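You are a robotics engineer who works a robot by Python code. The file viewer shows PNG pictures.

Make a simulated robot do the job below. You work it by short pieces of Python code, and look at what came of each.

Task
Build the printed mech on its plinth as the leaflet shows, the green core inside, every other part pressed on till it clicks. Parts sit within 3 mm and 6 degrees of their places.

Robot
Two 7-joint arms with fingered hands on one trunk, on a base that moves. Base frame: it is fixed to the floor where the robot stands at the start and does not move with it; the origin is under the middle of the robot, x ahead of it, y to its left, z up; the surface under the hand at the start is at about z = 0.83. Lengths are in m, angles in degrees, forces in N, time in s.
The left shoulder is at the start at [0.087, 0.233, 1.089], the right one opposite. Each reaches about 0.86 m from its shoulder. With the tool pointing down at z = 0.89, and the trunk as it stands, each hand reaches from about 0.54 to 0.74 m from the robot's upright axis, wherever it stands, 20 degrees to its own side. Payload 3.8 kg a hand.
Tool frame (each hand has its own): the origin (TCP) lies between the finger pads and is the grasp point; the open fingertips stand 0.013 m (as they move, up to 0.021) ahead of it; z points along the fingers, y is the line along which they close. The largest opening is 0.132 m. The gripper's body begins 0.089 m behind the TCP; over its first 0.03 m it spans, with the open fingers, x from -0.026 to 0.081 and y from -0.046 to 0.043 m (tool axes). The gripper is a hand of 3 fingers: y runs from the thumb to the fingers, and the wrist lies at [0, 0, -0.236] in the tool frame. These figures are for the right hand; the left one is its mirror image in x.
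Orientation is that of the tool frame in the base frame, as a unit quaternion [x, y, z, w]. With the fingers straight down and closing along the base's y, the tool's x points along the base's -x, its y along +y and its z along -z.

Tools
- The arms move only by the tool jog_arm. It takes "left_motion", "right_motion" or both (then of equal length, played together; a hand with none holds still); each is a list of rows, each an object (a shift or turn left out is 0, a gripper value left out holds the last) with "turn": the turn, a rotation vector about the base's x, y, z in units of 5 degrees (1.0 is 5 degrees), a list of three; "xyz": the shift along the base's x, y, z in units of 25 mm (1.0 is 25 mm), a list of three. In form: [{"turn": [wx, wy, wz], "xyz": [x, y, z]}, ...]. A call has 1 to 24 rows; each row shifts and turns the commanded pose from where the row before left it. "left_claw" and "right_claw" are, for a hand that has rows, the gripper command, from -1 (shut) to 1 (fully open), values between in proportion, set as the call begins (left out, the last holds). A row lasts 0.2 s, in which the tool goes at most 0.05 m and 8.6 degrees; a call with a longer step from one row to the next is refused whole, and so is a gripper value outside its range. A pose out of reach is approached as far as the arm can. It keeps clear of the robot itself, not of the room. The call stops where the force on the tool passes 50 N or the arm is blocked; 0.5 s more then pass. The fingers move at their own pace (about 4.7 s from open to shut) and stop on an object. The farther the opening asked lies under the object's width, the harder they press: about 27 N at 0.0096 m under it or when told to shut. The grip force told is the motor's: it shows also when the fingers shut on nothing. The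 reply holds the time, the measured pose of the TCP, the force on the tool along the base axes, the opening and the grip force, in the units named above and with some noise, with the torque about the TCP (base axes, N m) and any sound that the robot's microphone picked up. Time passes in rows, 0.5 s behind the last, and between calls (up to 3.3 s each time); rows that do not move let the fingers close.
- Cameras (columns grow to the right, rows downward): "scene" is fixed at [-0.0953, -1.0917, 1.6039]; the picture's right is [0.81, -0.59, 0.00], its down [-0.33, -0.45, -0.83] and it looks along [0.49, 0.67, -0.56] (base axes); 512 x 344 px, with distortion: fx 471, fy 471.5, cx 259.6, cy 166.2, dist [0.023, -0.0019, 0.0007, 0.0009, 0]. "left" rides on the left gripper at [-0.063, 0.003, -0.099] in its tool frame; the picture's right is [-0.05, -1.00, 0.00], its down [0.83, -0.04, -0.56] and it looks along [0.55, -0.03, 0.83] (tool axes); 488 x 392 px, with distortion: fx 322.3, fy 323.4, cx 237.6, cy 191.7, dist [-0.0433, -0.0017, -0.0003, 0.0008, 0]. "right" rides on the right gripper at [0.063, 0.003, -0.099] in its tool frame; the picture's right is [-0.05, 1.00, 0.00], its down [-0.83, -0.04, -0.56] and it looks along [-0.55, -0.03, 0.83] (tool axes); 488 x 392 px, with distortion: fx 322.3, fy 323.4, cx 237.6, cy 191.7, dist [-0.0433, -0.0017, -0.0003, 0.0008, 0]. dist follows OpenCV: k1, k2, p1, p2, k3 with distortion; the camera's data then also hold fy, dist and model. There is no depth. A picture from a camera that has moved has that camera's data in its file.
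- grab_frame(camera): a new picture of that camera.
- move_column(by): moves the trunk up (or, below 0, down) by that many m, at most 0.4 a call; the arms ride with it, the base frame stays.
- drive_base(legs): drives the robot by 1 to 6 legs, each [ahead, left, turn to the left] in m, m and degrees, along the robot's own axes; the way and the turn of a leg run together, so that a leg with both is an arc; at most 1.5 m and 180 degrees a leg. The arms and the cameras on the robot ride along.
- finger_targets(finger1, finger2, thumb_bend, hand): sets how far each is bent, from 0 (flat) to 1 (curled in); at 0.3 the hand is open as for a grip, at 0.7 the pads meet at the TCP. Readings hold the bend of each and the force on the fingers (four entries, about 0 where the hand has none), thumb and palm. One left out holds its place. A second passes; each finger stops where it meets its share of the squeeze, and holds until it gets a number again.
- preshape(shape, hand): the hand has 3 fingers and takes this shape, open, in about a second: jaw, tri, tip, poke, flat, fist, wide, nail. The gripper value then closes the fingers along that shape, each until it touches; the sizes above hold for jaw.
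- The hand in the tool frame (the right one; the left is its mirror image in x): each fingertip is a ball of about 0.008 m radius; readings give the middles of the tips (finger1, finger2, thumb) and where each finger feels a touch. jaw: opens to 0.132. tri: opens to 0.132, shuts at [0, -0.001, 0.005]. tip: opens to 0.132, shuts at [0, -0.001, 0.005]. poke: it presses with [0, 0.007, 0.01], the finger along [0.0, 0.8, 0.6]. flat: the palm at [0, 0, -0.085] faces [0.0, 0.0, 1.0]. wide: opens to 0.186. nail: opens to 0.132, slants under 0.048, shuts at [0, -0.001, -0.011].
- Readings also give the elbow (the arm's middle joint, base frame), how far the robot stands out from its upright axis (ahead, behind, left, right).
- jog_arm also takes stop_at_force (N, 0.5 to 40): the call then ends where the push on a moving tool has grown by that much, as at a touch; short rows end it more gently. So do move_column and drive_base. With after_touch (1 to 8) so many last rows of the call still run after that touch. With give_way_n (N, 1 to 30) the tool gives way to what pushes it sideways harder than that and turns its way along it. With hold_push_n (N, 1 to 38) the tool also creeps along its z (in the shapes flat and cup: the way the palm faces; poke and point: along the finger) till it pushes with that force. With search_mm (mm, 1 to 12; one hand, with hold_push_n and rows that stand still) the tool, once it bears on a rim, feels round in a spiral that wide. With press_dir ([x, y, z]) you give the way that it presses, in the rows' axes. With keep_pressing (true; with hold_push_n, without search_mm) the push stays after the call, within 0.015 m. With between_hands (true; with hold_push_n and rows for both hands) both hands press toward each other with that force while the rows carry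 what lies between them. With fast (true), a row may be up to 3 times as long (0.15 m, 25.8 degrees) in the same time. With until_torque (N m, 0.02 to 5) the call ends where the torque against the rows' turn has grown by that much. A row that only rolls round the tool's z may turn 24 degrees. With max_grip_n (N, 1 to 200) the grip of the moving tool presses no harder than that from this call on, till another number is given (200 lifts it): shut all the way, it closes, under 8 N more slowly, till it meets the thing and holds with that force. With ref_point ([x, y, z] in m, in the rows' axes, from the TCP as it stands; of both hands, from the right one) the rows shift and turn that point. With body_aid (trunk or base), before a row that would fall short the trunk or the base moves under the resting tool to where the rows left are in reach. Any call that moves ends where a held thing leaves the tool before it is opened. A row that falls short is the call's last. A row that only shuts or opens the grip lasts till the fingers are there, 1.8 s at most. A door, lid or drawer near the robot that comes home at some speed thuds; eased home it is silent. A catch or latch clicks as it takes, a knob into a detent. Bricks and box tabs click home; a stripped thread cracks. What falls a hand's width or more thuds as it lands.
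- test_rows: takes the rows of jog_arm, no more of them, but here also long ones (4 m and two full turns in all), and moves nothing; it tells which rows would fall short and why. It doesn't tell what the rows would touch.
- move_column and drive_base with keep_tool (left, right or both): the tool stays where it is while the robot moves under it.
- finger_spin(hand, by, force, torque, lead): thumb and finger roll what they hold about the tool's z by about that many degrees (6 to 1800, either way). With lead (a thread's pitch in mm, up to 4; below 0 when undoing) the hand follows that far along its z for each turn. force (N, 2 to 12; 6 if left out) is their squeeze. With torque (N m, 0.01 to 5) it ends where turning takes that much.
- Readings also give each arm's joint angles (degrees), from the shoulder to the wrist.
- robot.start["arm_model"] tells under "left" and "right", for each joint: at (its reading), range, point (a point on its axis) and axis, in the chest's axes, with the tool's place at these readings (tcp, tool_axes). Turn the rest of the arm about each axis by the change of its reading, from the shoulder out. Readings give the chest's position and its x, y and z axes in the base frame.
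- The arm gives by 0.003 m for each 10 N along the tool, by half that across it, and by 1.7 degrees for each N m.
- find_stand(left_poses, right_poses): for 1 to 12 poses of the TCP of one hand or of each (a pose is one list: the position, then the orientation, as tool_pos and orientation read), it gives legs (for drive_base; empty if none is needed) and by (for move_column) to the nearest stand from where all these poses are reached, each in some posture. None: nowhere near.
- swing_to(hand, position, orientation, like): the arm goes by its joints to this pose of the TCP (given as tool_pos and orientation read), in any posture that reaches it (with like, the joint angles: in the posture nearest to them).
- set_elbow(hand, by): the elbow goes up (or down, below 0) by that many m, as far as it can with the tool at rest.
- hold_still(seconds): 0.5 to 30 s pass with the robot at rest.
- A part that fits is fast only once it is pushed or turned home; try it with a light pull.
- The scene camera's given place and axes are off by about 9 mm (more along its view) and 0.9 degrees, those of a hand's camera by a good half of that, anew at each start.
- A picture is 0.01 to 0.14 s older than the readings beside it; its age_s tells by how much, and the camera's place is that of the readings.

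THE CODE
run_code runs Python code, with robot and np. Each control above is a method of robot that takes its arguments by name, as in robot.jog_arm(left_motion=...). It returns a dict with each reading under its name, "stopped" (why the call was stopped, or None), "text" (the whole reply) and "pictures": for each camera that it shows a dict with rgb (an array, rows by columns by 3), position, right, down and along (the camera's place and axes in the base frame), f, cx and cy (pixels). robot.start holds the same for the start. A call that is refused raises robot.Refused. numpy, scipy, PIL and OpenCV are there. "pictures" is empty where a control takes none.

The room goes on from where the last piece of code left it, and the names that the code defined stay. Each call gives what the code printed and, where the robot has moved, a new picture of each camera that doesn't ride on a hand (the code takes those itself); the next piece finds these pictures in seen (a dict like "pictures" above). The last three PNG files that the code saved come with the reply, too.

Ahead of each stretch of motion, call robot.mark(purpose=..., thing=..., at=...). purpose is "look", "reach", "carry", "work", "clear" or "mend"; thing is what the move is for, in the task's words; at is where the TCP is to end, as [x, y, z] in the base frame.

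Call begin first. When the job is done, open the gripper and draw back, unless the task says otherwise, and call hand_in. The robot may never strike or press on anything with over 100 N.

Request:
begin()

```text
The code runs in /workdir/runs/start0.
clock: 0.0
left_tool_pos: [0.4667, -0.0612, 0.9872]
left_orientation: [0.0, 1.0, 0.001, 0.0]
left_wrist_force: [-0.3, -0.8, 0.3]
left_torque: [0.0, 0.02, -0.02]
left_opening: 0.132
left_finger_force: 0.0
left_shape: jaw
left_bend: [0.3, 0.3, 0.3]
left_finger forces: [0.0, 0.1, 0.1, 0.0, 0.0, 0.0]
left_fingertips: [[-0.0123, 0.074, 0.0048], [0.0124, 0.0736, 0.0051], [0.0004, -0.0744, 0.0041]]
left_joint angles: [130.7, 32.9, -73.1, 84.6, -74.1, 96.5, -8.1]
left_elbow: [0.3972, 0.2274, 1.181]
right_tool_pos: [0.3426, -0.3745, 1.0463]
right_orientation: [0.001, 1.0, 0.0, -0.001]
right_wrist_force: [-0.2, -0.1, -0.6]
right_torque: [-0.01, 0.0, 0.01]
right_opening: 0.1319
right_finger_force: 0.1
right_shape: jaw
right_bend: [0.3, 0.3, 0.3]
right_finger forces: [0.0, 0.1, 0.1, 0.1, 0.0, 0.1]
right_fingertips: [[0.0121, 0.0741, 0.0049], [-0.0123, 0.0748, 0.0048], [0.0, -0.0746, 0.0042]]
right_joint angles: [37.8, 102.5, 26.1, 117.9, 118.7, -115.1, -43.3]
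right_elbow: [0.1451, -0.5494, 1.1387]
trunk travel left (down, up): [-0.377, 0.105]
robot x, y, heading: [-0.0021, -0.0014, 0.0]
stands out: [0.554, 0.28, 0.307, 0.617]
chest position: [0.0403, -0.0006, 1.0761]
chest axes: [[0.8942, 0.0, -0.4477], [0.0, 1.0, 0.0], [0.4477, 0.0, 0.8942]]
at 0 s; pictures: scene
```

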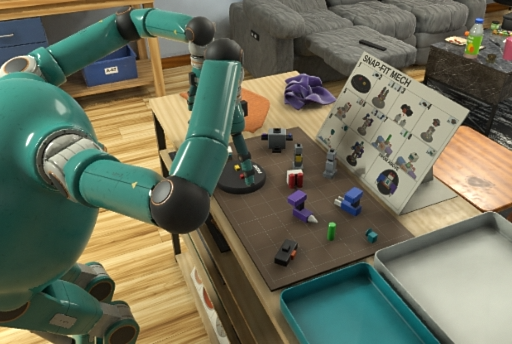

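```python
from PIL import Image
import cv2, json
print(robot.start.keys())
print(robot.start["arm_model"])
def save(img,name,scale=1,crop=None):
    a=img
    if crop: a=a[crop[1]:crop[3],crop[0]:crop[2]]
    im=Image.fromarray(a.astype(np.uint8))
    if scale!=1: im=im.resize((int(im.width*scale),int(im.height*scale)),Image.LANCZOS)
    im.save(name)
P={}
for c in ["scene","left","right"]:
    r=robot.grab_frame(camera=c)
    P[c]=r["pictures"][c]
    print({k:v for k,v in P[c].items() if k!='rgb'})
save(P['scene']['rgb'],'s.png',3)
save(P['left']['rgb'],'l.png',2.5)
save(P['right']['rgb'],'r.png',2.5)
```

```text
dict_keys(['stopped', 'text', 'clock', 'left_tool_pos', 'left_orientation', 'left_wrist_force', 'left_torque', 'left_opening', 'left_finger_force', 'left_shape', 'left_bend', 'left_finger forces', 'left_fingertips', 'left_joint angles', 'left_elbow', 'right_tool_pos', 'right_orientation', 'right_wrist_force', 'right_torque', 'right_opening', 'right_finger_force', 'right_shape', 'right_bend', 'right_finger forces', 'right_fingertips', 'right_joint angles', 'right_elbow', 'trunk travel left (down, up)', 'robot x, y, heading', 'stands out', 'chest position', 'chest axes', 'pictures', 'arm_model'])
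{'left': {'at': [130.72, 32.89, -73.1, 84.59, -74.1, 96.46, -8.1], 'range': [[-66.0, 170.0], [-23.0, 147.0], [-147.0, 147.0], [2.0, 144.0], [-164.0, 164.0], [-115.0, 115.0], [-172.0, 172.0]], 'point': [[0.02, 0.1739, 0.0], [0.0355, 0.2329, 0.0322], [0.106, 0.24, 0.098], [0.2709, 0.227, 0.2544], [0.2995, 0.1383, 0.2897], [0.3148, -0.0608, 0.3227], [0.3394, -0.0608, 0.2735]], 'axis': [[0.0, -0.9553, -0.2955], [-0.6523, -0.224, 0.7241], [-0.7296, -0.0729, -0.6799], [0.6838, -0.0683, -0.7265], [-0.0753, 0.9837, -0.1633], [0.8853, 0.1413, 0.443], [-0.4475, -0.0002, 0.8943]], 'slides': [False, False, False, False, False, False, False], 'tcp': [0.4205, -0.0608, 0.1113], 'tool_axes': [[-0.8943, -0.0005, -0.4475], [-0.0005, 1.0, -0.0001], [0.4475, 0.0002, -0.8943]]}, 'right': {'at': [37.82, 102.55, 26.14, 117.88, 118.75, -115.11, -43.29], 'range': [[-66.0, 170.0], [-23.0, 147.0], [-147.0, 147.0], [2.0, 144.0], [-164.0, 164.0], [-115.0, 115.0], [-172.0, 172.0]], 'point': [[0.02, -0.1739, 0.0], [0.0325, -0.2416, 0.0041], [0.0373, -0.3356, 0.0267], [0.0615, -0.5479, 0.105], [0.1037, -0.5074, 0.1858], [0.1777, -0.3741, 0.3189], [0.2023, -0.3741, 0.2698]], 'axis': [[0.0, -0.9553, 0.2955], [-0.7899, -0.1812, -0.5858], [0.0496, -0.9711, 0.2335], [-0.8967, 0.0596, 0.4386], [0.3655, 0.6585, 0.6579], [0.65, -0.6865, 0.3259], [0.4482, 0.0, -0.894]], 'slides': [False, False, False, False, False, False, False], 'tcp': [0.2836, -0.3741, 0.1077], 'tool_axes': [[-0.894, 0.0011, -0.4482], [0.001, 1.0, 0.0005], [0.4482, 0.0, -0.894]]}}
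{'position': array([-0.0953, -1.0917,  1.6039]), 'right': array([ 0.8058, -0.5922,  0.    ]), 'down': array([-0.3291, -0.4479, -0.8313]), 'along': array([ 0.4923,  0.6699, -0.5558]), 'f': 471.0, 'cx': 259.6, 'cy': 166.2, 'fy': 471.5, 'dist': array([ 0.023 , -0.0019,  0.0007,  0.0009,  0.    ]), 'model': 'radial', 'age_s': 0.027}
{'position': array([ 0.5271, -0.0561,  1.0857]), 'right': array([ 0.0534, -0.9985,  0.0013]), 'down': array([-0.8304, -0.0437,  0.5554]), 'along': array([-0.5546, -0.0308, -0.8315]), 'f': 322.3, 'cx': 237.6, 'cy': 191.7, 'fy': 323.4, 'dist': array([-0.0433, -0.0017, -0.0003,  0.0008,  0.    ]), 'model': 'radial', 'age_s': 0.044}
{'position': array([ 0.2802, -0.3715,  1.1445]), 'right': array([ 5.180e-02,  9.987e-01, -3.000e-04]), 'down': array([ 0.8302, -0.0429,  0.5559]), 'along': array([ 0.5551, -0.0291, -0.8312]), 'f': 322.3, 'cx': 237.6, 'cy': 191.7, 'fy': 323.4, 'dist': array([-0.0433, -0.0017, -0.0003,  0.0008,  0.    ]), 'model': 'radial', 'age_s': 0.041}
at 0 s; pictures: s.png, l.png, r.png
```

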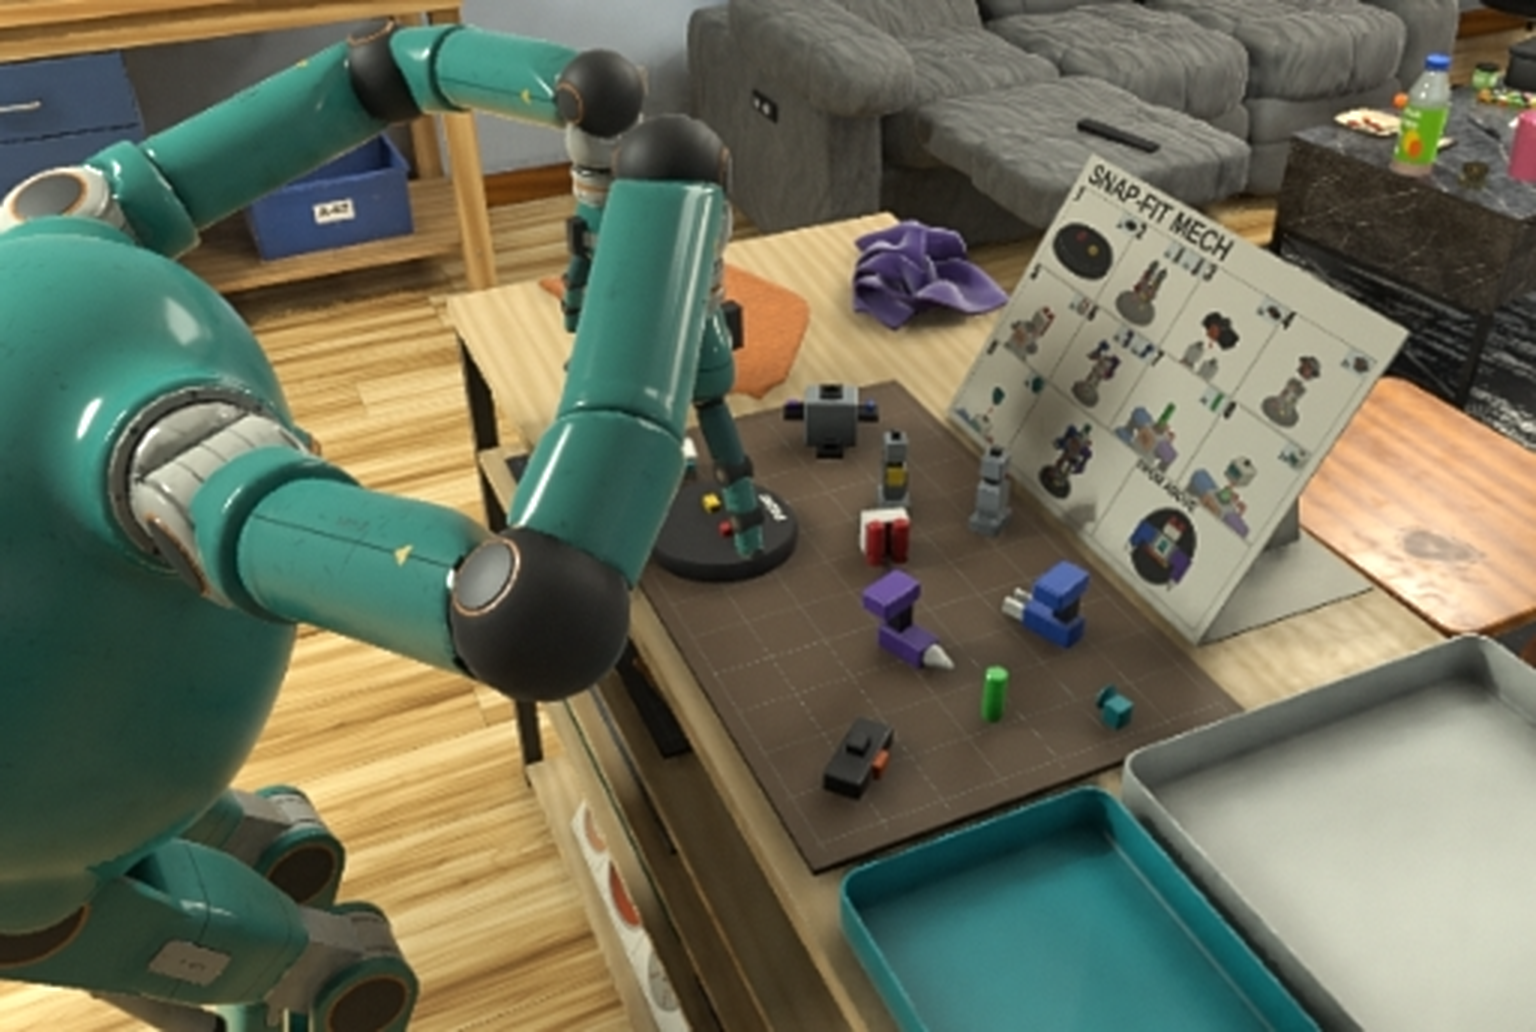

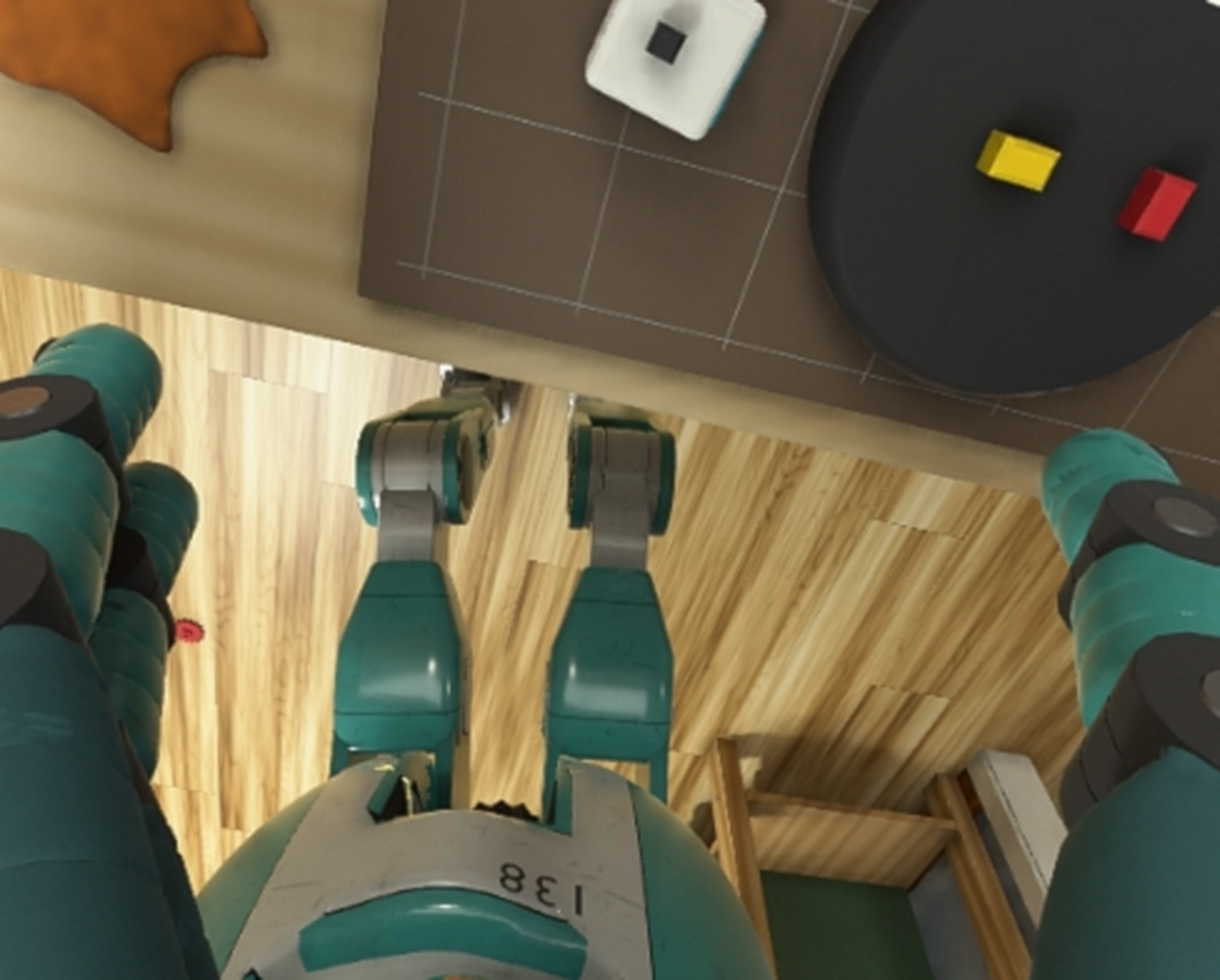

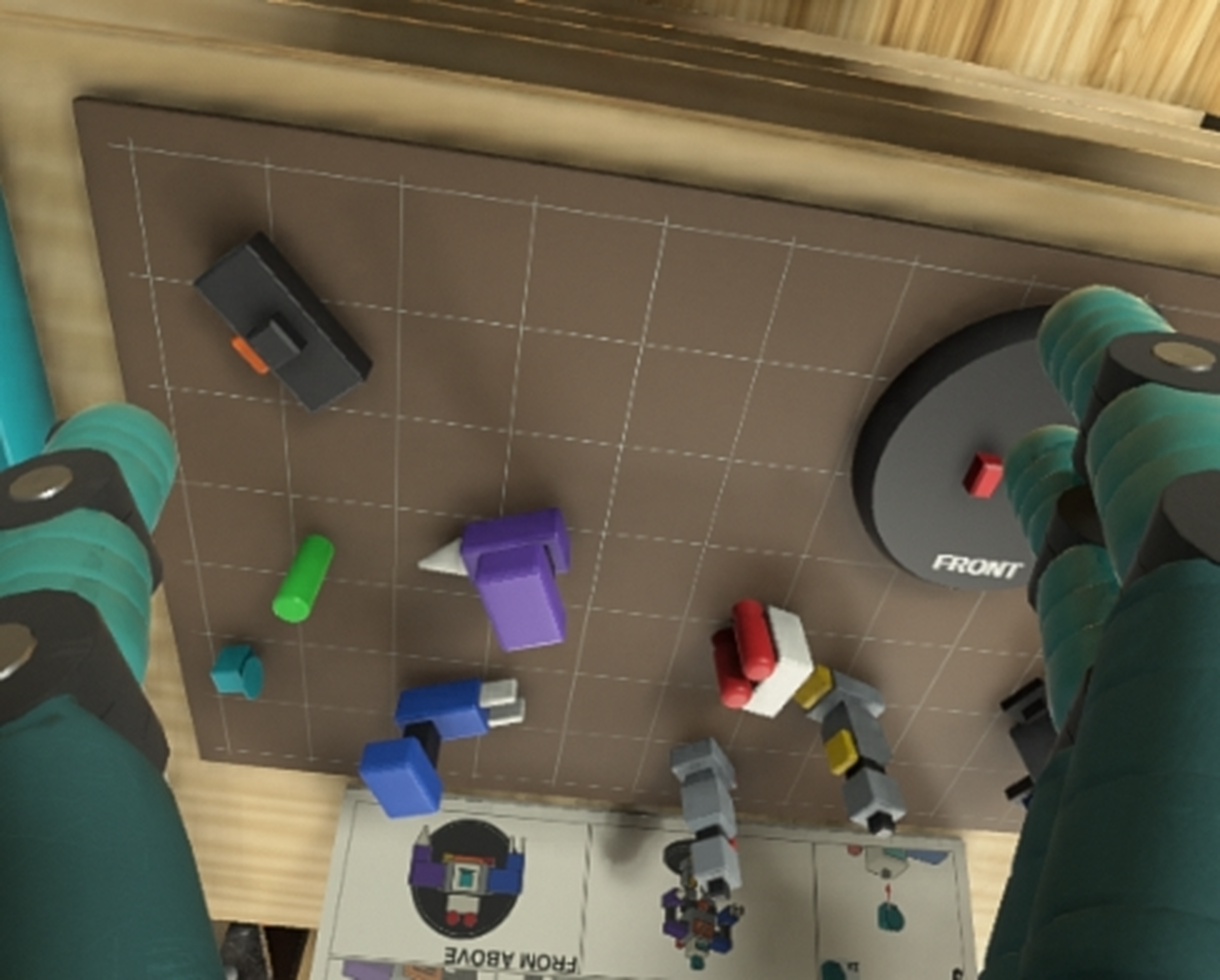

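```python
from scipy.spatial.transform import Rotation as R
def grab(c,n=6):
    ims=[]
    for i in range(n):
        r=robot.grab_frame(camera=c); p=r["pictures"][c]; ims.append(p['rgb'].astype(float))
    p=dict(p); p['rgb']=np.mean(ims,0).round().astype(np.uint8); p['rgbf']=np.mean(ims,0)
    p['rd']={k:v for k,v in r.items() if k not in('pictures',)}
    return p
S0=grab('scene',16); L0=grab('left',8); R0=grab('right',8)
print(S0['rd'])
src=np.float32([[1091,155],[1408,331],[1196,642],[947,410]])/3-1/3
W,H=1200,1000
M=cv2.getPerspectiveTransform(src,np.float32([[0,0],[W,0],[W,H],[0,H]]))
save(cv2.warpPerspective(S0['rgb'],M,(W,H),flags=cv2.INTER_CUBIC),'leaf.png')
save(S0['rgb'],'parts.png',7,(205,115,395,275))
save(R0['rgb'][::-1,::-1],'r.png',3)
```

```text
{'stopped': None, 'text': 'taken', 'taken': ''}
at 0 s; pictures: leaf.png, parts.png, r.png
```

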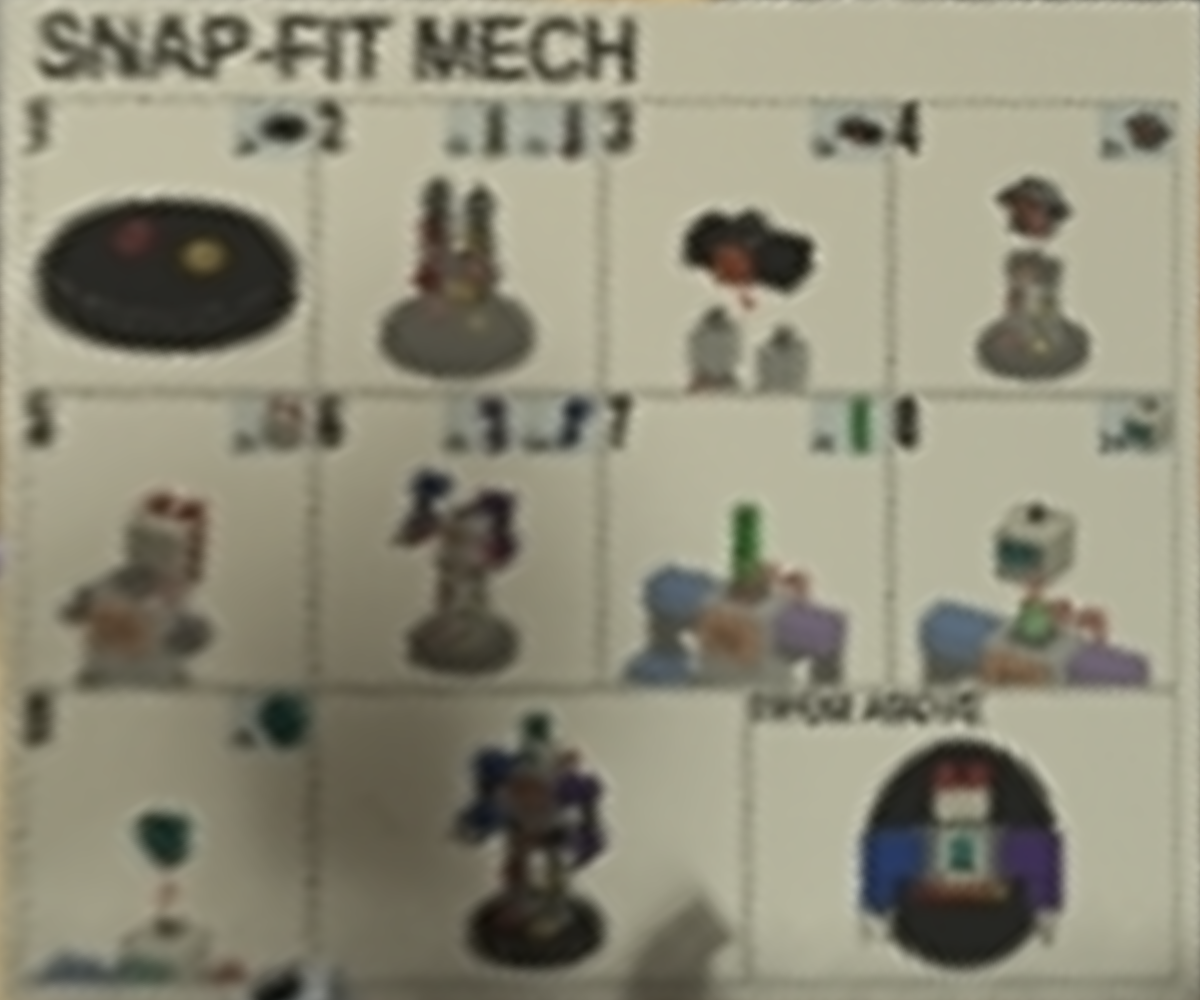

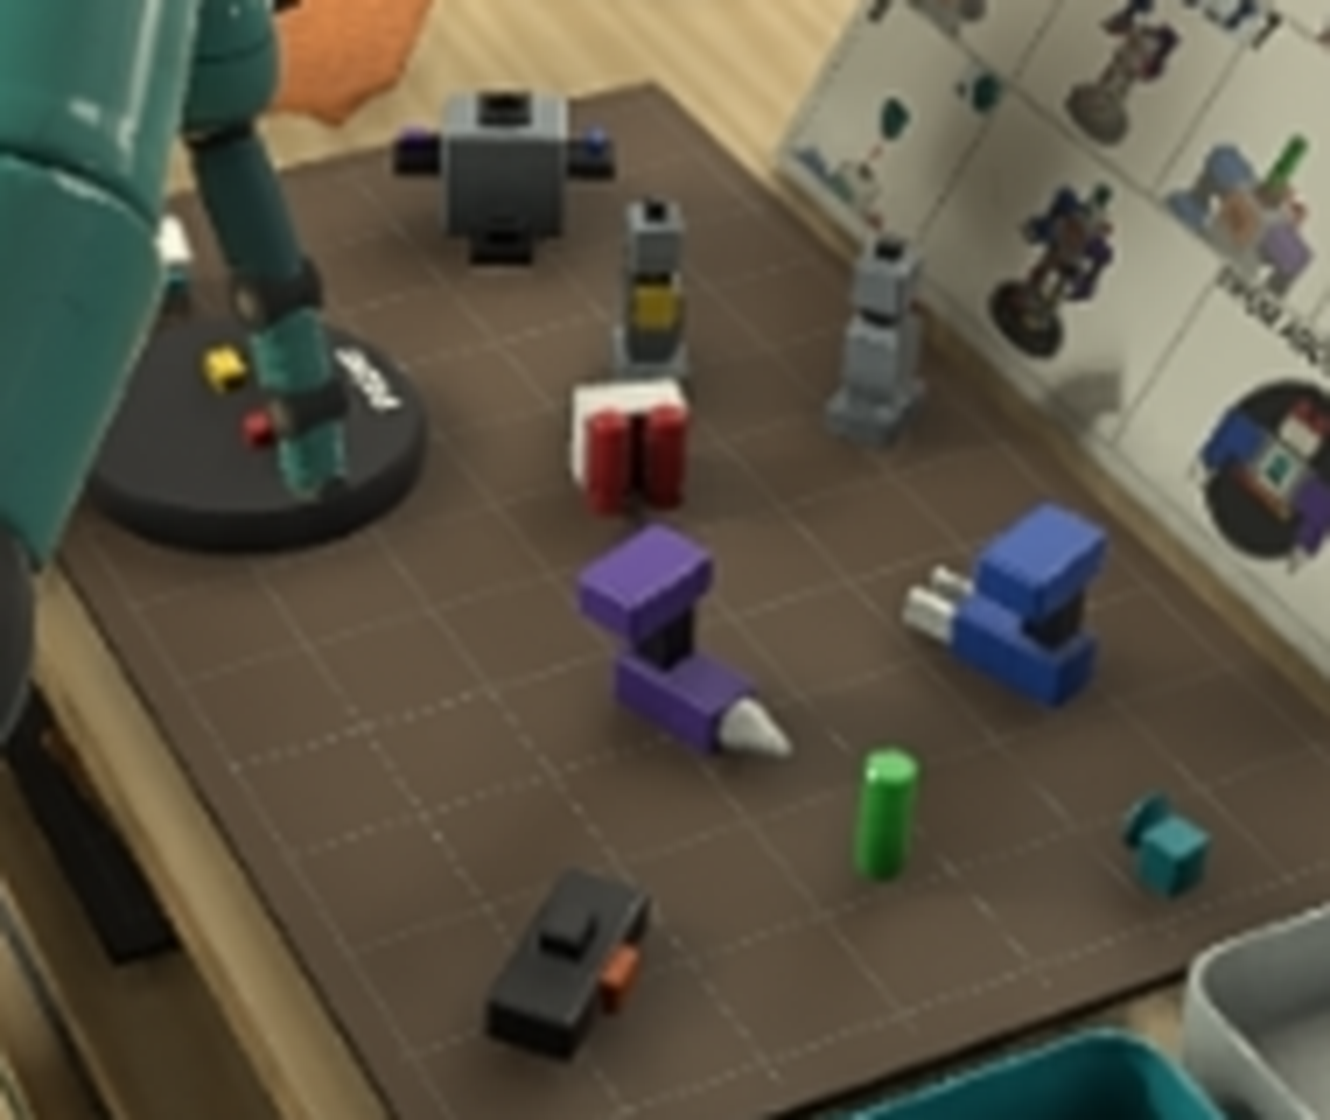

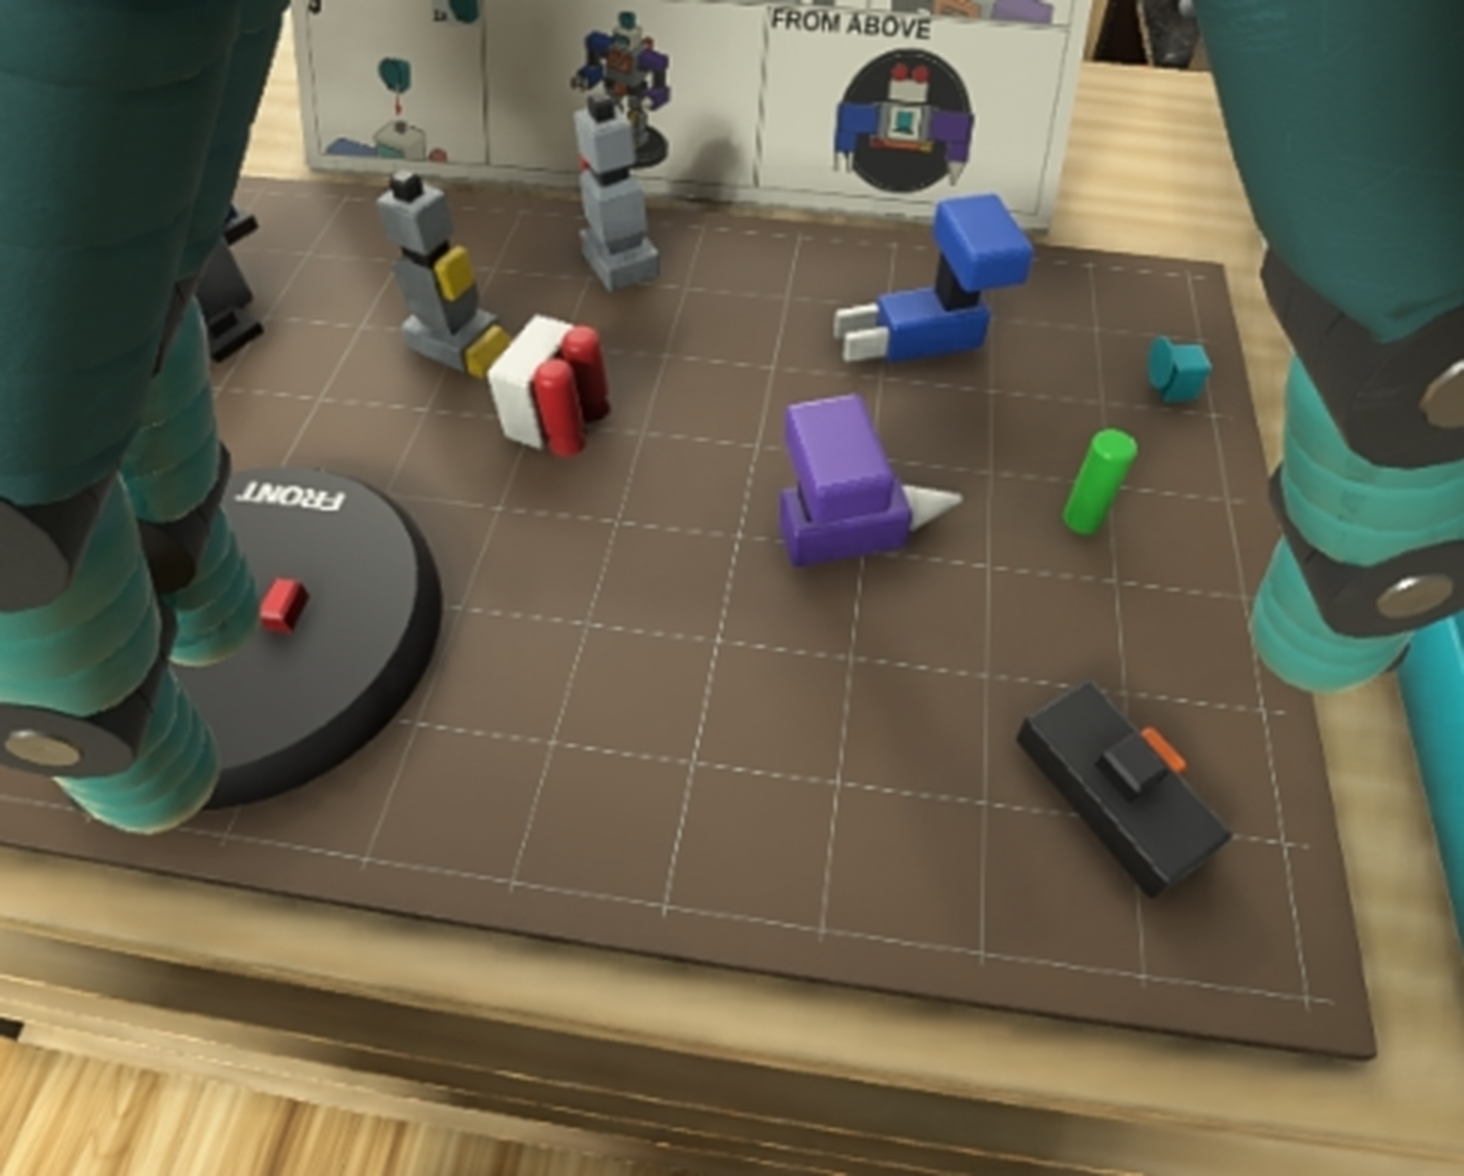

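```python
np.set_printoptions(precision=4,suppress=True,linewidth=150)
def Kof(p): return np.array([[p['f'],0,p['cx']],[0,p['fy'],p['cy']],[0,0,1.]])
def Rof(p):
    M=np.stack([p['right'],p['down'],p['along']],1); U,s,V=np.linalg.svd(M); return U@V
def ray(p,uv):
    uv=np.array(uv,float).reshape(-1,1,2)
    n=cv2.undistortPoints(uv,Kof(p),np.array(p['dist'])).reshape(-1,2)
    d=np.c_[n,np.ones(len(n))]@Rof(p).T
    return d/np.linalg.norm(d,axis=1,keepdims=True)
def onz(p,uv,z):
    d=ray(p,uv); o=np.array(p['position']); t=(z-o[2])/d[:,2]
    return (o+d*t[:,None]).squeeze()
def proj(p,X):
    X=np.array(X,float).reshape(-1,3); c=(X-p['position'])@Rof(p)
    x=c[:,0]/c[:,2]; y=c[:,1]/c[:,2]; k1,k2,p1,p2,k3=p['dist']; r2=x*x+y*y
    f=1+k1*r2+k2*r2*r2+k3*r2**3
    xd=x*f+2*p1*x*y+p2*(r2+2*x*x); yd=y*f+p1*(r2+2*y*y)+2*p2*x*y
    return np.c_[p['f']*xd+p['cx'],p['fy']*yd+p['cy']]
def tri(obs):
    A=np.zeros((3,3)); b=np.zeros(3)
    for p,uv in obs:
        d=ray(p,uv)[0]; Q=np.eye(3)-np.outer(d,d); A+=Q; b+=Q@p['position']
    X=np.linalg.solve(A,b)
    return X,[np.round(proj(p,X)[0]-uv,1) for p,uv in obs]
s7=lambda u,v:np.array([205+(u+.5)/7-.5,115+(v+.5)/7-.5])
r3=lambda u,v:np.array([487-((u+.5)/3-.5),391-((v+.5)/3-.5)])
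l25=lambda u,v:np.array([(u+.5)/2.5-.5,(v+.5)/2.5-.5])
for n,a,b in [('core top',(890,768),(1114,444)),('yleg peg',(656,205),(405,180)),('rleg peg',(888,245),(599,103)),('hip peg',(566,918),(1137,757)),('purple top',(647,568),(838,443)),('blue top',(1043,545),(984,226)),('crest',(1176,838),(1191,357)),('red peg',(260,420),(281,598)),('tank',(607,418),(553,375))]:
    print(n,*tri([(S0,s7(*a)),(R0,r3(*b))]))
print('red peg',*tri([(L0,l25(1166,205)),(R0,r3(281,598))]))
print('yel peg',*tri([(L0,l25(1026,162)),(S0,s7(224,360))]))
print('mat corners',onz(R0,[r3(1374,1052),r3(1224,265)],0.833),onz(L0,l25(360,293),.833),onz(S0,s7(650,82),.833))
print('torso',onz(S0,s7(505,115),0.885),'head',onz(L0,l25(666,42),.87))
print('grid',onz(R0,[r3(1305,998),r3(1143,972),r3(983,950),r3(824,928),r3(667,902),r3(513,880),r3(368,858)],.833))
print('leaflet',onz(S0,src[2:],0.83))
```

```text
core top [ 0.5258 -0.5209  0.8826] [array([-1.8,  2.4]), array([0. , 6.2])]
yleg peg [ 0.6614 -0.2433  0.9138] [array([-0.5,  2.6]), array([2.8, 6. ])]
rleg peg [ 0.7121 -0.3237  0.9164] [array([-0.5,  2.7]), array([2.2, 5.8])]
hip peg [ 0.4047 -0.5004  0.8705] [array([-2.1,  1.6]), array([-0.6,  6.3])]
purple top [ 0.5103 -0.4133  0.9057] [array([-1.7,  2.5]), array([0.4, 7.2])]
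blue top [ 0.6302 -0.4864  0.905 ] [array([-1.3,  3. ]), array([0.8, 6.6])]
crest [ 0.5988 -0.5836  0.8577] [array([-1.7,  2.7]), array([0.1, 5.8])]
red peg [ 0.4772 -0.2219  0.8757] [array([-2.1,  1.8]), array([-0.8,  7.2])]
tank [ 0.5819 -0.3065  0.8772] [array([-1.6,  3. ]), array([1.4, 7.6])]
red peg [ 0.4776 -0.2166  0.8635] [array([-1.2,  0.8]), array([-0.5,  0.6])]
yel peg [ 0.4938 -0.1713  0.8744] [array([ 7.9, -8.4]), array([-2.2,  0.3])]
mat corners [[ 0.3144 -0.5628  0.833 ]
 [ 0.6816 -0.6375  0.833 ]] [0.428  0.0155 0.833 ] [ 0.8334 -0.0432  0.833 ]
torso [ 0.6999 -0.099   0.885 ] head [ 0.5092 -0.0743  0.87  ]
grid [[ 0.3313 -0.5468  0.833 ]
 [ 0.3426 -0.4979  0.833 ]
 [ 0.3523 -0.449   0.833 ]
 [ 0.362  -0.3996  0.833 ]
 [ 0.3728 -0.35    0.833 ]
 [ 0.3824 -0.2998  0.833 ]
 [ 0.392  -0.251   0.833 ]]
leaflet [[ 0.7472 -0.5456  0.83  ]
 [ 0.8405 -0.1255  0.83  ]]
at 0 s; pictures: none, as the robot has not moved
```

```python
from scipy.optimize import least_squares
from scipy.ndimage import map_coordinates, gaussian_filter
def T_(Rm,t):
    T=np.eye(4); T[:3,:3]=Rm; T[:3,3]=t; return T
def Tz(x,y,z,yaw): return T_(R.from_euler('z',yaw,degrees=True).as_matrix(),[x,y,z])
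def ap(T,X): return np.array(X,float)@T[:3,:3].T+T[:3,3]
def dT(v): return T_(R.from_rotvec(v[3:6]).as_matrix(),v[:3])
inv=np.linalg.inv
def camT(p): return T_(Rof(p),p['position'])
def withT(p,T):
    q=dict(p); q['position']=T[:3,3].copy(); q['right'],q['down'],q['along']=T[:3,0].copy(),T[:3,1].copy(),T[:3,2].copy(); return q
MAT=Tz(0.3313,-0.5468,0.833,-11.4)
def gridpts(step=0.004):
    A=[];D=[]
    for i in range(8):
        for v in np.arange(0.002,0.55,step):
            if abs((v+.025)%.05-.025)>.004: A.append([i*.05,v,0]);D.append([0,1,0])
    for j in range(12):
        for u in np.arange(0.002,0.35,step):
            if abs((u+.025)%.05-.025)>.004: A.append([u,j*.05,0]);D.append([1,0,0])
    return np.array(A),np.array(D,float)
GA,GD=gridpts()
def gridobs(p,M,rng=6,thr=3):
    X=ap(M,GA); X2=ap(M,GA+GD*.001)
    c=(X-p['position'])@Rof(p); ok=(c[:,2]>.03)&(np.abs(c[:,0]/c[:,2])<1)&(np.abs(c[:,1]/c[:,2])<1)
    uv=proj(p,X); t=proj(p,X2)-uv; t/=np.linalg.norm(t,axis=1,keepdims=True); n=np.c_[-t[:,1],t[:,0]]
    im=p['rgbf']; h,w=im.shape[:2]; g=im.mean(2)
    ok&=(uv[:,0]>5)&(uv[:,0]<w-6)&(uv[:,1]>5)&(uv[:,1]<h-6)
    s=np.arange(-rng-2.5,rng+2.51,.25); out=[]
    for i in np.where(ok)[0]:
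        pr=0
        for k in(-1.5,-.5,.5,1.5):
            q=uv[i]+s[:,None]*n[i]+k*t[i]; pr=pr+map_coordinates(g,[q[:,1],q[:,0]],order=1,mode='nearest')/4
        pr=gaussian_filter(pr,2)
        rs=pr[10:-10]-np.maximum(pr[:-20],pr[20:]); k=np.argmax(rs)
        if rs[k]<thr: continue
        r2=pr[10:-10]-.5*(pr[:-20]+pr[20:]); lo=max(k-3,0); k=lo+np.argmax(r2[lo:k+4])
        if k==0 or k==len(rs)-1: continue
        den=r2[k-1]-2*r2[k]+r2[k+1]
        o=s[10+k]+(.25*.5*(r2[k-1]-r2[k+1])/den if den<0 else 0)
        q=uv[i]+o*n[i]; good=True
        for sg in(-3,3):
            qq=np.clip((q+sg*n[i]).round().astype(int),0,[w-1,h-1]); r_,g_,b_=im[qq[1],qq[0]]
            if not(r_>g_*1.04 and r_<g_*1.45 and g_>b_*1.0 and g_<b_*1.5 and 30<r_<150): good=False
        if good: out.append((i,*q,*n[i]))
    return np.array(out)
def gridres(p,M,o):
    return ((proj(p,ap(M,GA[o[:,0].astype(int)]))-o[:,1:3])*o[:,3:5]).sum(1)
def fitcam(p,M,rngs=(8,4,2,2),thr=3,verbose=True):
    T0=camT(p); q=p; v=np.zeros(6)
    for rg in rngs:
        o=gridobs(q,M,rg,thr)
        s=least_squares(lambda v:np.r_[gridres(withT(p,T0@dT(v)),M,o),v[:3]/.05,v[3:]/.1],v,loss='soft_l1' if rg>3 else 'cauchy',f_scale=.3,x_scale=.01); v=s.x; q=withT(p,T0@dT(v))
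    r=gridres(q,M,o); q['gobs']=o
    if verbose: print('n',len(o),'med',round(np.median(abs(r)),3),'d mm',v[:3]*1000,'deg',np.degrees(v[3:]))
    return q
def view(p,name,crop=None,sc=3,lines=(),pts=(),rot=0,gamma=1,ticks=False):
    im=p['rgbf']; h,w=im.shape[:2]
    if crop is None: crop=(0,0,w,h)
    x0,y0,x1,y1=[int(c) for c in crop]; x0=max(x0,0);y0=max(y0,0);x1=min(x1,w);y1=min(y1,h)
    a=255*(im[y0:y1,x0:x1]/255)**gamma
    a=np.ascontiguousarray(np.clip(cv2.resize(a,None,fx=sc,fy=sc,interpolation=cv2.INTER_CUBIC),0,255).astype(np.uint8))
    f=lambda u:tuple(int(round(c*16)) for c in np.clip((np.array(u)-[x0,y0]+.5)*sc-.5,-1e5,1e5))
    for l in lines: cv2.line(a,f(l[0]),f(l[1]),l[2] if len(l)>2 else (255,255,0),1,cv2.LINE_AA,4)
    for u in pts: cv2.circle(a,f(u),32,(255,0,255),-1,cv2.LINE_AA,4)
    if ticks:
        for x in range((x0//10+1)*10,x1,10):
            X=int((x-x0+.5)*sc); cv2.line(a,(X,0),(X,8),(255,255,255),1); cv2.putText(a,str(x),(X-12,20),0,.4,(255,255,255))
        for y in range((y0//10+1)*10,y1,10):
            Y=int((y-y0+.5)*sc); cv2.line(a,(0,Y),(8,Y),(255,255,255),1); cv2.putText(a,str(y),(10,Y+4),0,.4,(255,255,255))
    a=np.rot90(a,rot)
    if name: Image.fromarray(a).save(name)
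    return a
R0c=fitcam(R0,MAT); L0c=fitcam(L0,MAT,(12,8,4,2,2)); S0c=fitcam(S0,MAT,(7,5,4,2,2),thr=1.5)
for q,n in((R0c,'r.png'),(L0c,'l.png'),(S0c,'s.png')):
    view(q,n,sc=2.5,pts=proj(q,ap(MAT,GA[q['gobs'][:,0].astype(int)])))
```

```text
n 847 med 0.121 d mm [-2.1457 -4.6175  1.8013] deg [-0.573   0.1762 -0.1299]
n 126 med 0.073 d mm [ 0.9687 -4.7356  4.8533] deg [-0.2787 -0.2106  0.1888]
n 637 med 0.084 d mm [ 5.6335  1.9382 -1.0817] deg [-0.582  -0.7531 -0.0028]
at 0 s; pictures: r.png, l.png, s.png
```

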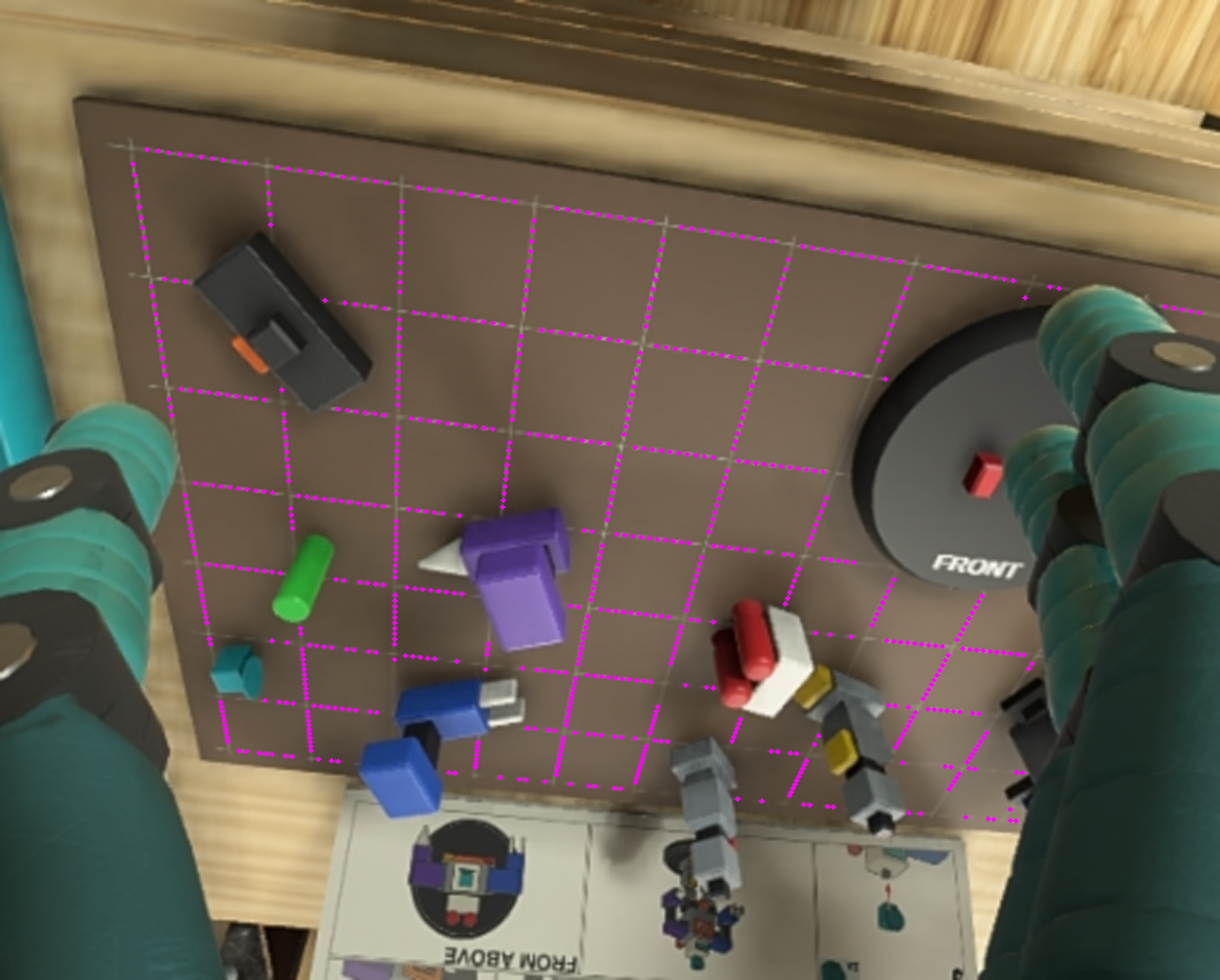

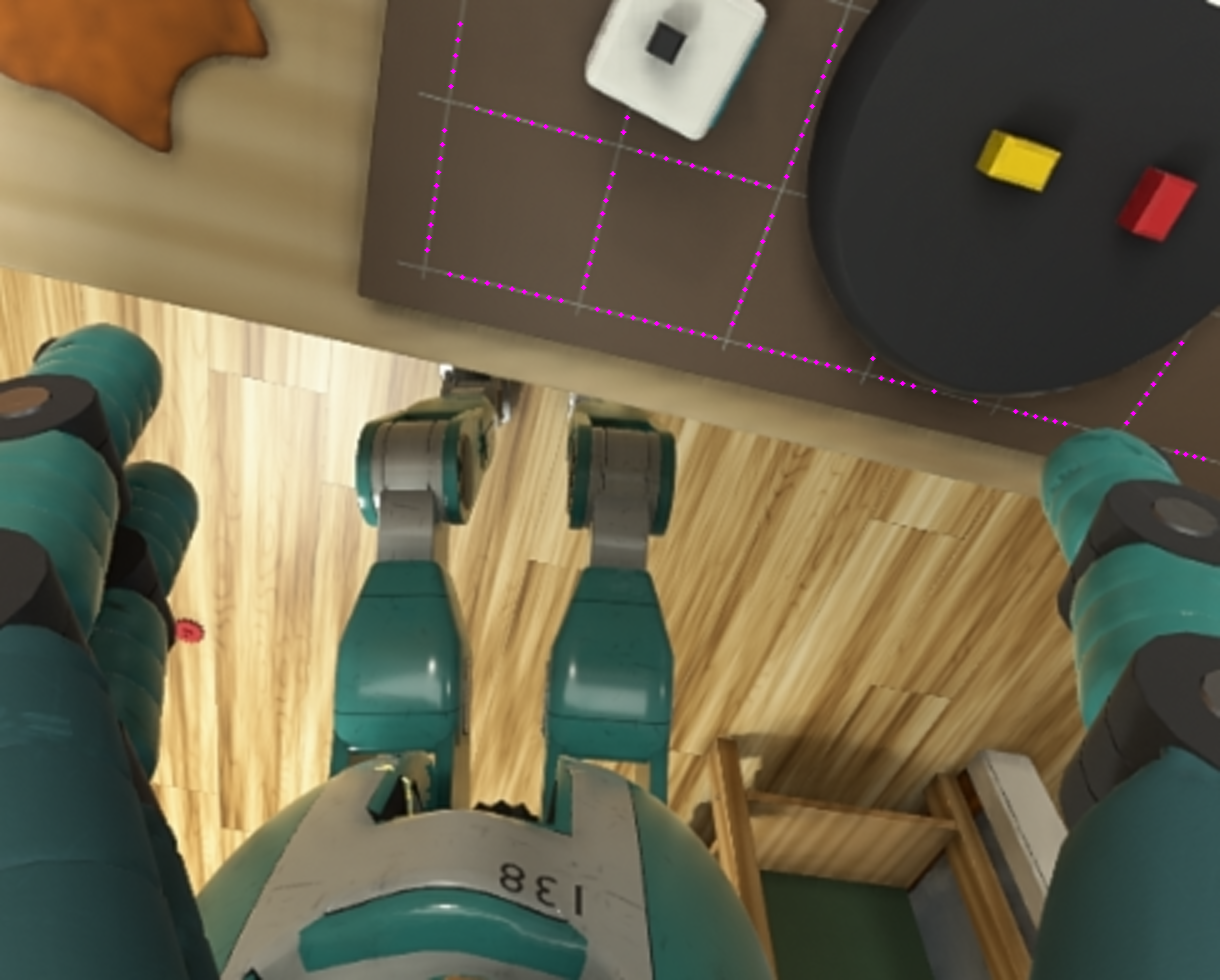

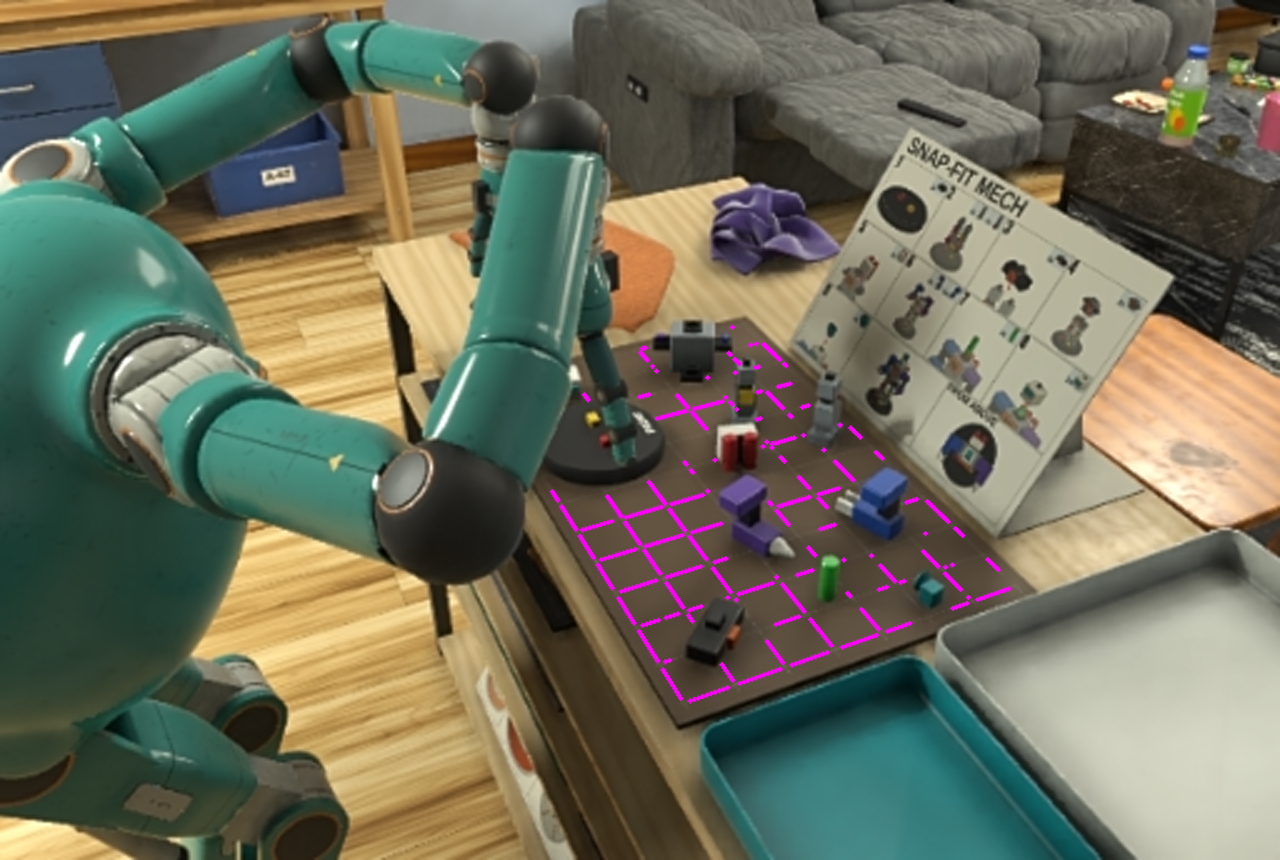

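```python
for n,a,b in [('core top',(890,768),(1114,444)),('yleg peg',(656,205),(405,180)),('rleg peg',(888,245),(599,103)),('hip peg',(566,918),(1137,757)),('purple top',(647,568),(838,443)),('blue top',(1043,545),(984,226)),('crest',(1176,838),(1191,357)),('red peg',(260,420),(281,598)),('tank',(607,418),(553,375))]:
    print(n,*tri([(S0c,s7(*a)),(R0c,r3(*b))]))
print('red peg',*tri([(L0c,l25(1166,205)),(R0c,r3(281,598))]))
print('yel peg',*tri([(L0c,l25(1026,162)),(S0c,s7(224,360))]))
print('leaflet bottom',onz(S0c,src[2:],0.83))
b=onz(S0c,src[2:],0.83); e=(b[1]-b[0]); e/=np.linalg.norm(e)
for uv,b0 in((src[1],b[0]),(src[0],b[1])):
    d=ray(S0c,uv)[0]; t=((b0-S0c['position'])@e)/(d@e); print('top',S0c['position']+t*d)
view(R0c,'a.png',(255,230,425,370),8,ticks=True,gamma=.8)
view(L0c,'b.png',(375,35,488,110),10,ticks=True,gamma=.8)
view(S0c,'c.png',(250,120,350,200),12,ticks=True,gamma=.7)
```

```text
core top [ 0.5199 -0.5215  0.8767] [array([ 0.1, -0.1]), array([-0. , -0.4])]
yleg peg [ 0.641  -0.2515  0.9165] [array([ 0. , -0.2]), array([-0.2, -0.4])]
rleg peg [ 0.6943 -0.3279  0.9169] [array([ 0. , -0.2]), array([-0.2, -0.5])]
hip peg [ 0.4003 -0.5019  0.8617] [array([ 0.3, -0.2]), array([ 0.1, -0.8])]
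purple top [ 0.5033 -0.4143  0.9   ] [array([ 0. , -0.1]), array([-0. , -0.2])]
blue top [ 0.6211 -0.4867  0.9012] [array([-0.,  0.]), array([0. , 0.1])]
crest [ 0.5926 -0.5837  0.8525] [array([ 0.1, -0.1]), array([-0. , -0.2])]
red peg [ 0.4727 -0.2193  0.8647] [array([ 0.3, -0.3]), array([ 0. , -0.9])]
tank [ 0.571  -0.3091  0.8742] [array([-0.1,  0.2]), array([0.1, 0.5])]
red peg [ 0.478  -0.216   0.8591] [array([-0.2,  0.2]), array([-0.1,  0.1])]
yel peg [ 0.4865 -0.1722  0.8605] [array([-0.4,  0.5]), array([ 0.1, -0. ])]
leaflet bottom [[ 0.7216 -0.5536  0.83  ]
 [ 0.8057 -0.1427  0.83  ]]
top [ 0.8674 -0.5834  1.0894]
top [ 0.9489 -0.172   1.0879]
at 0 s; pictures: a.png, b.png, c.png
```

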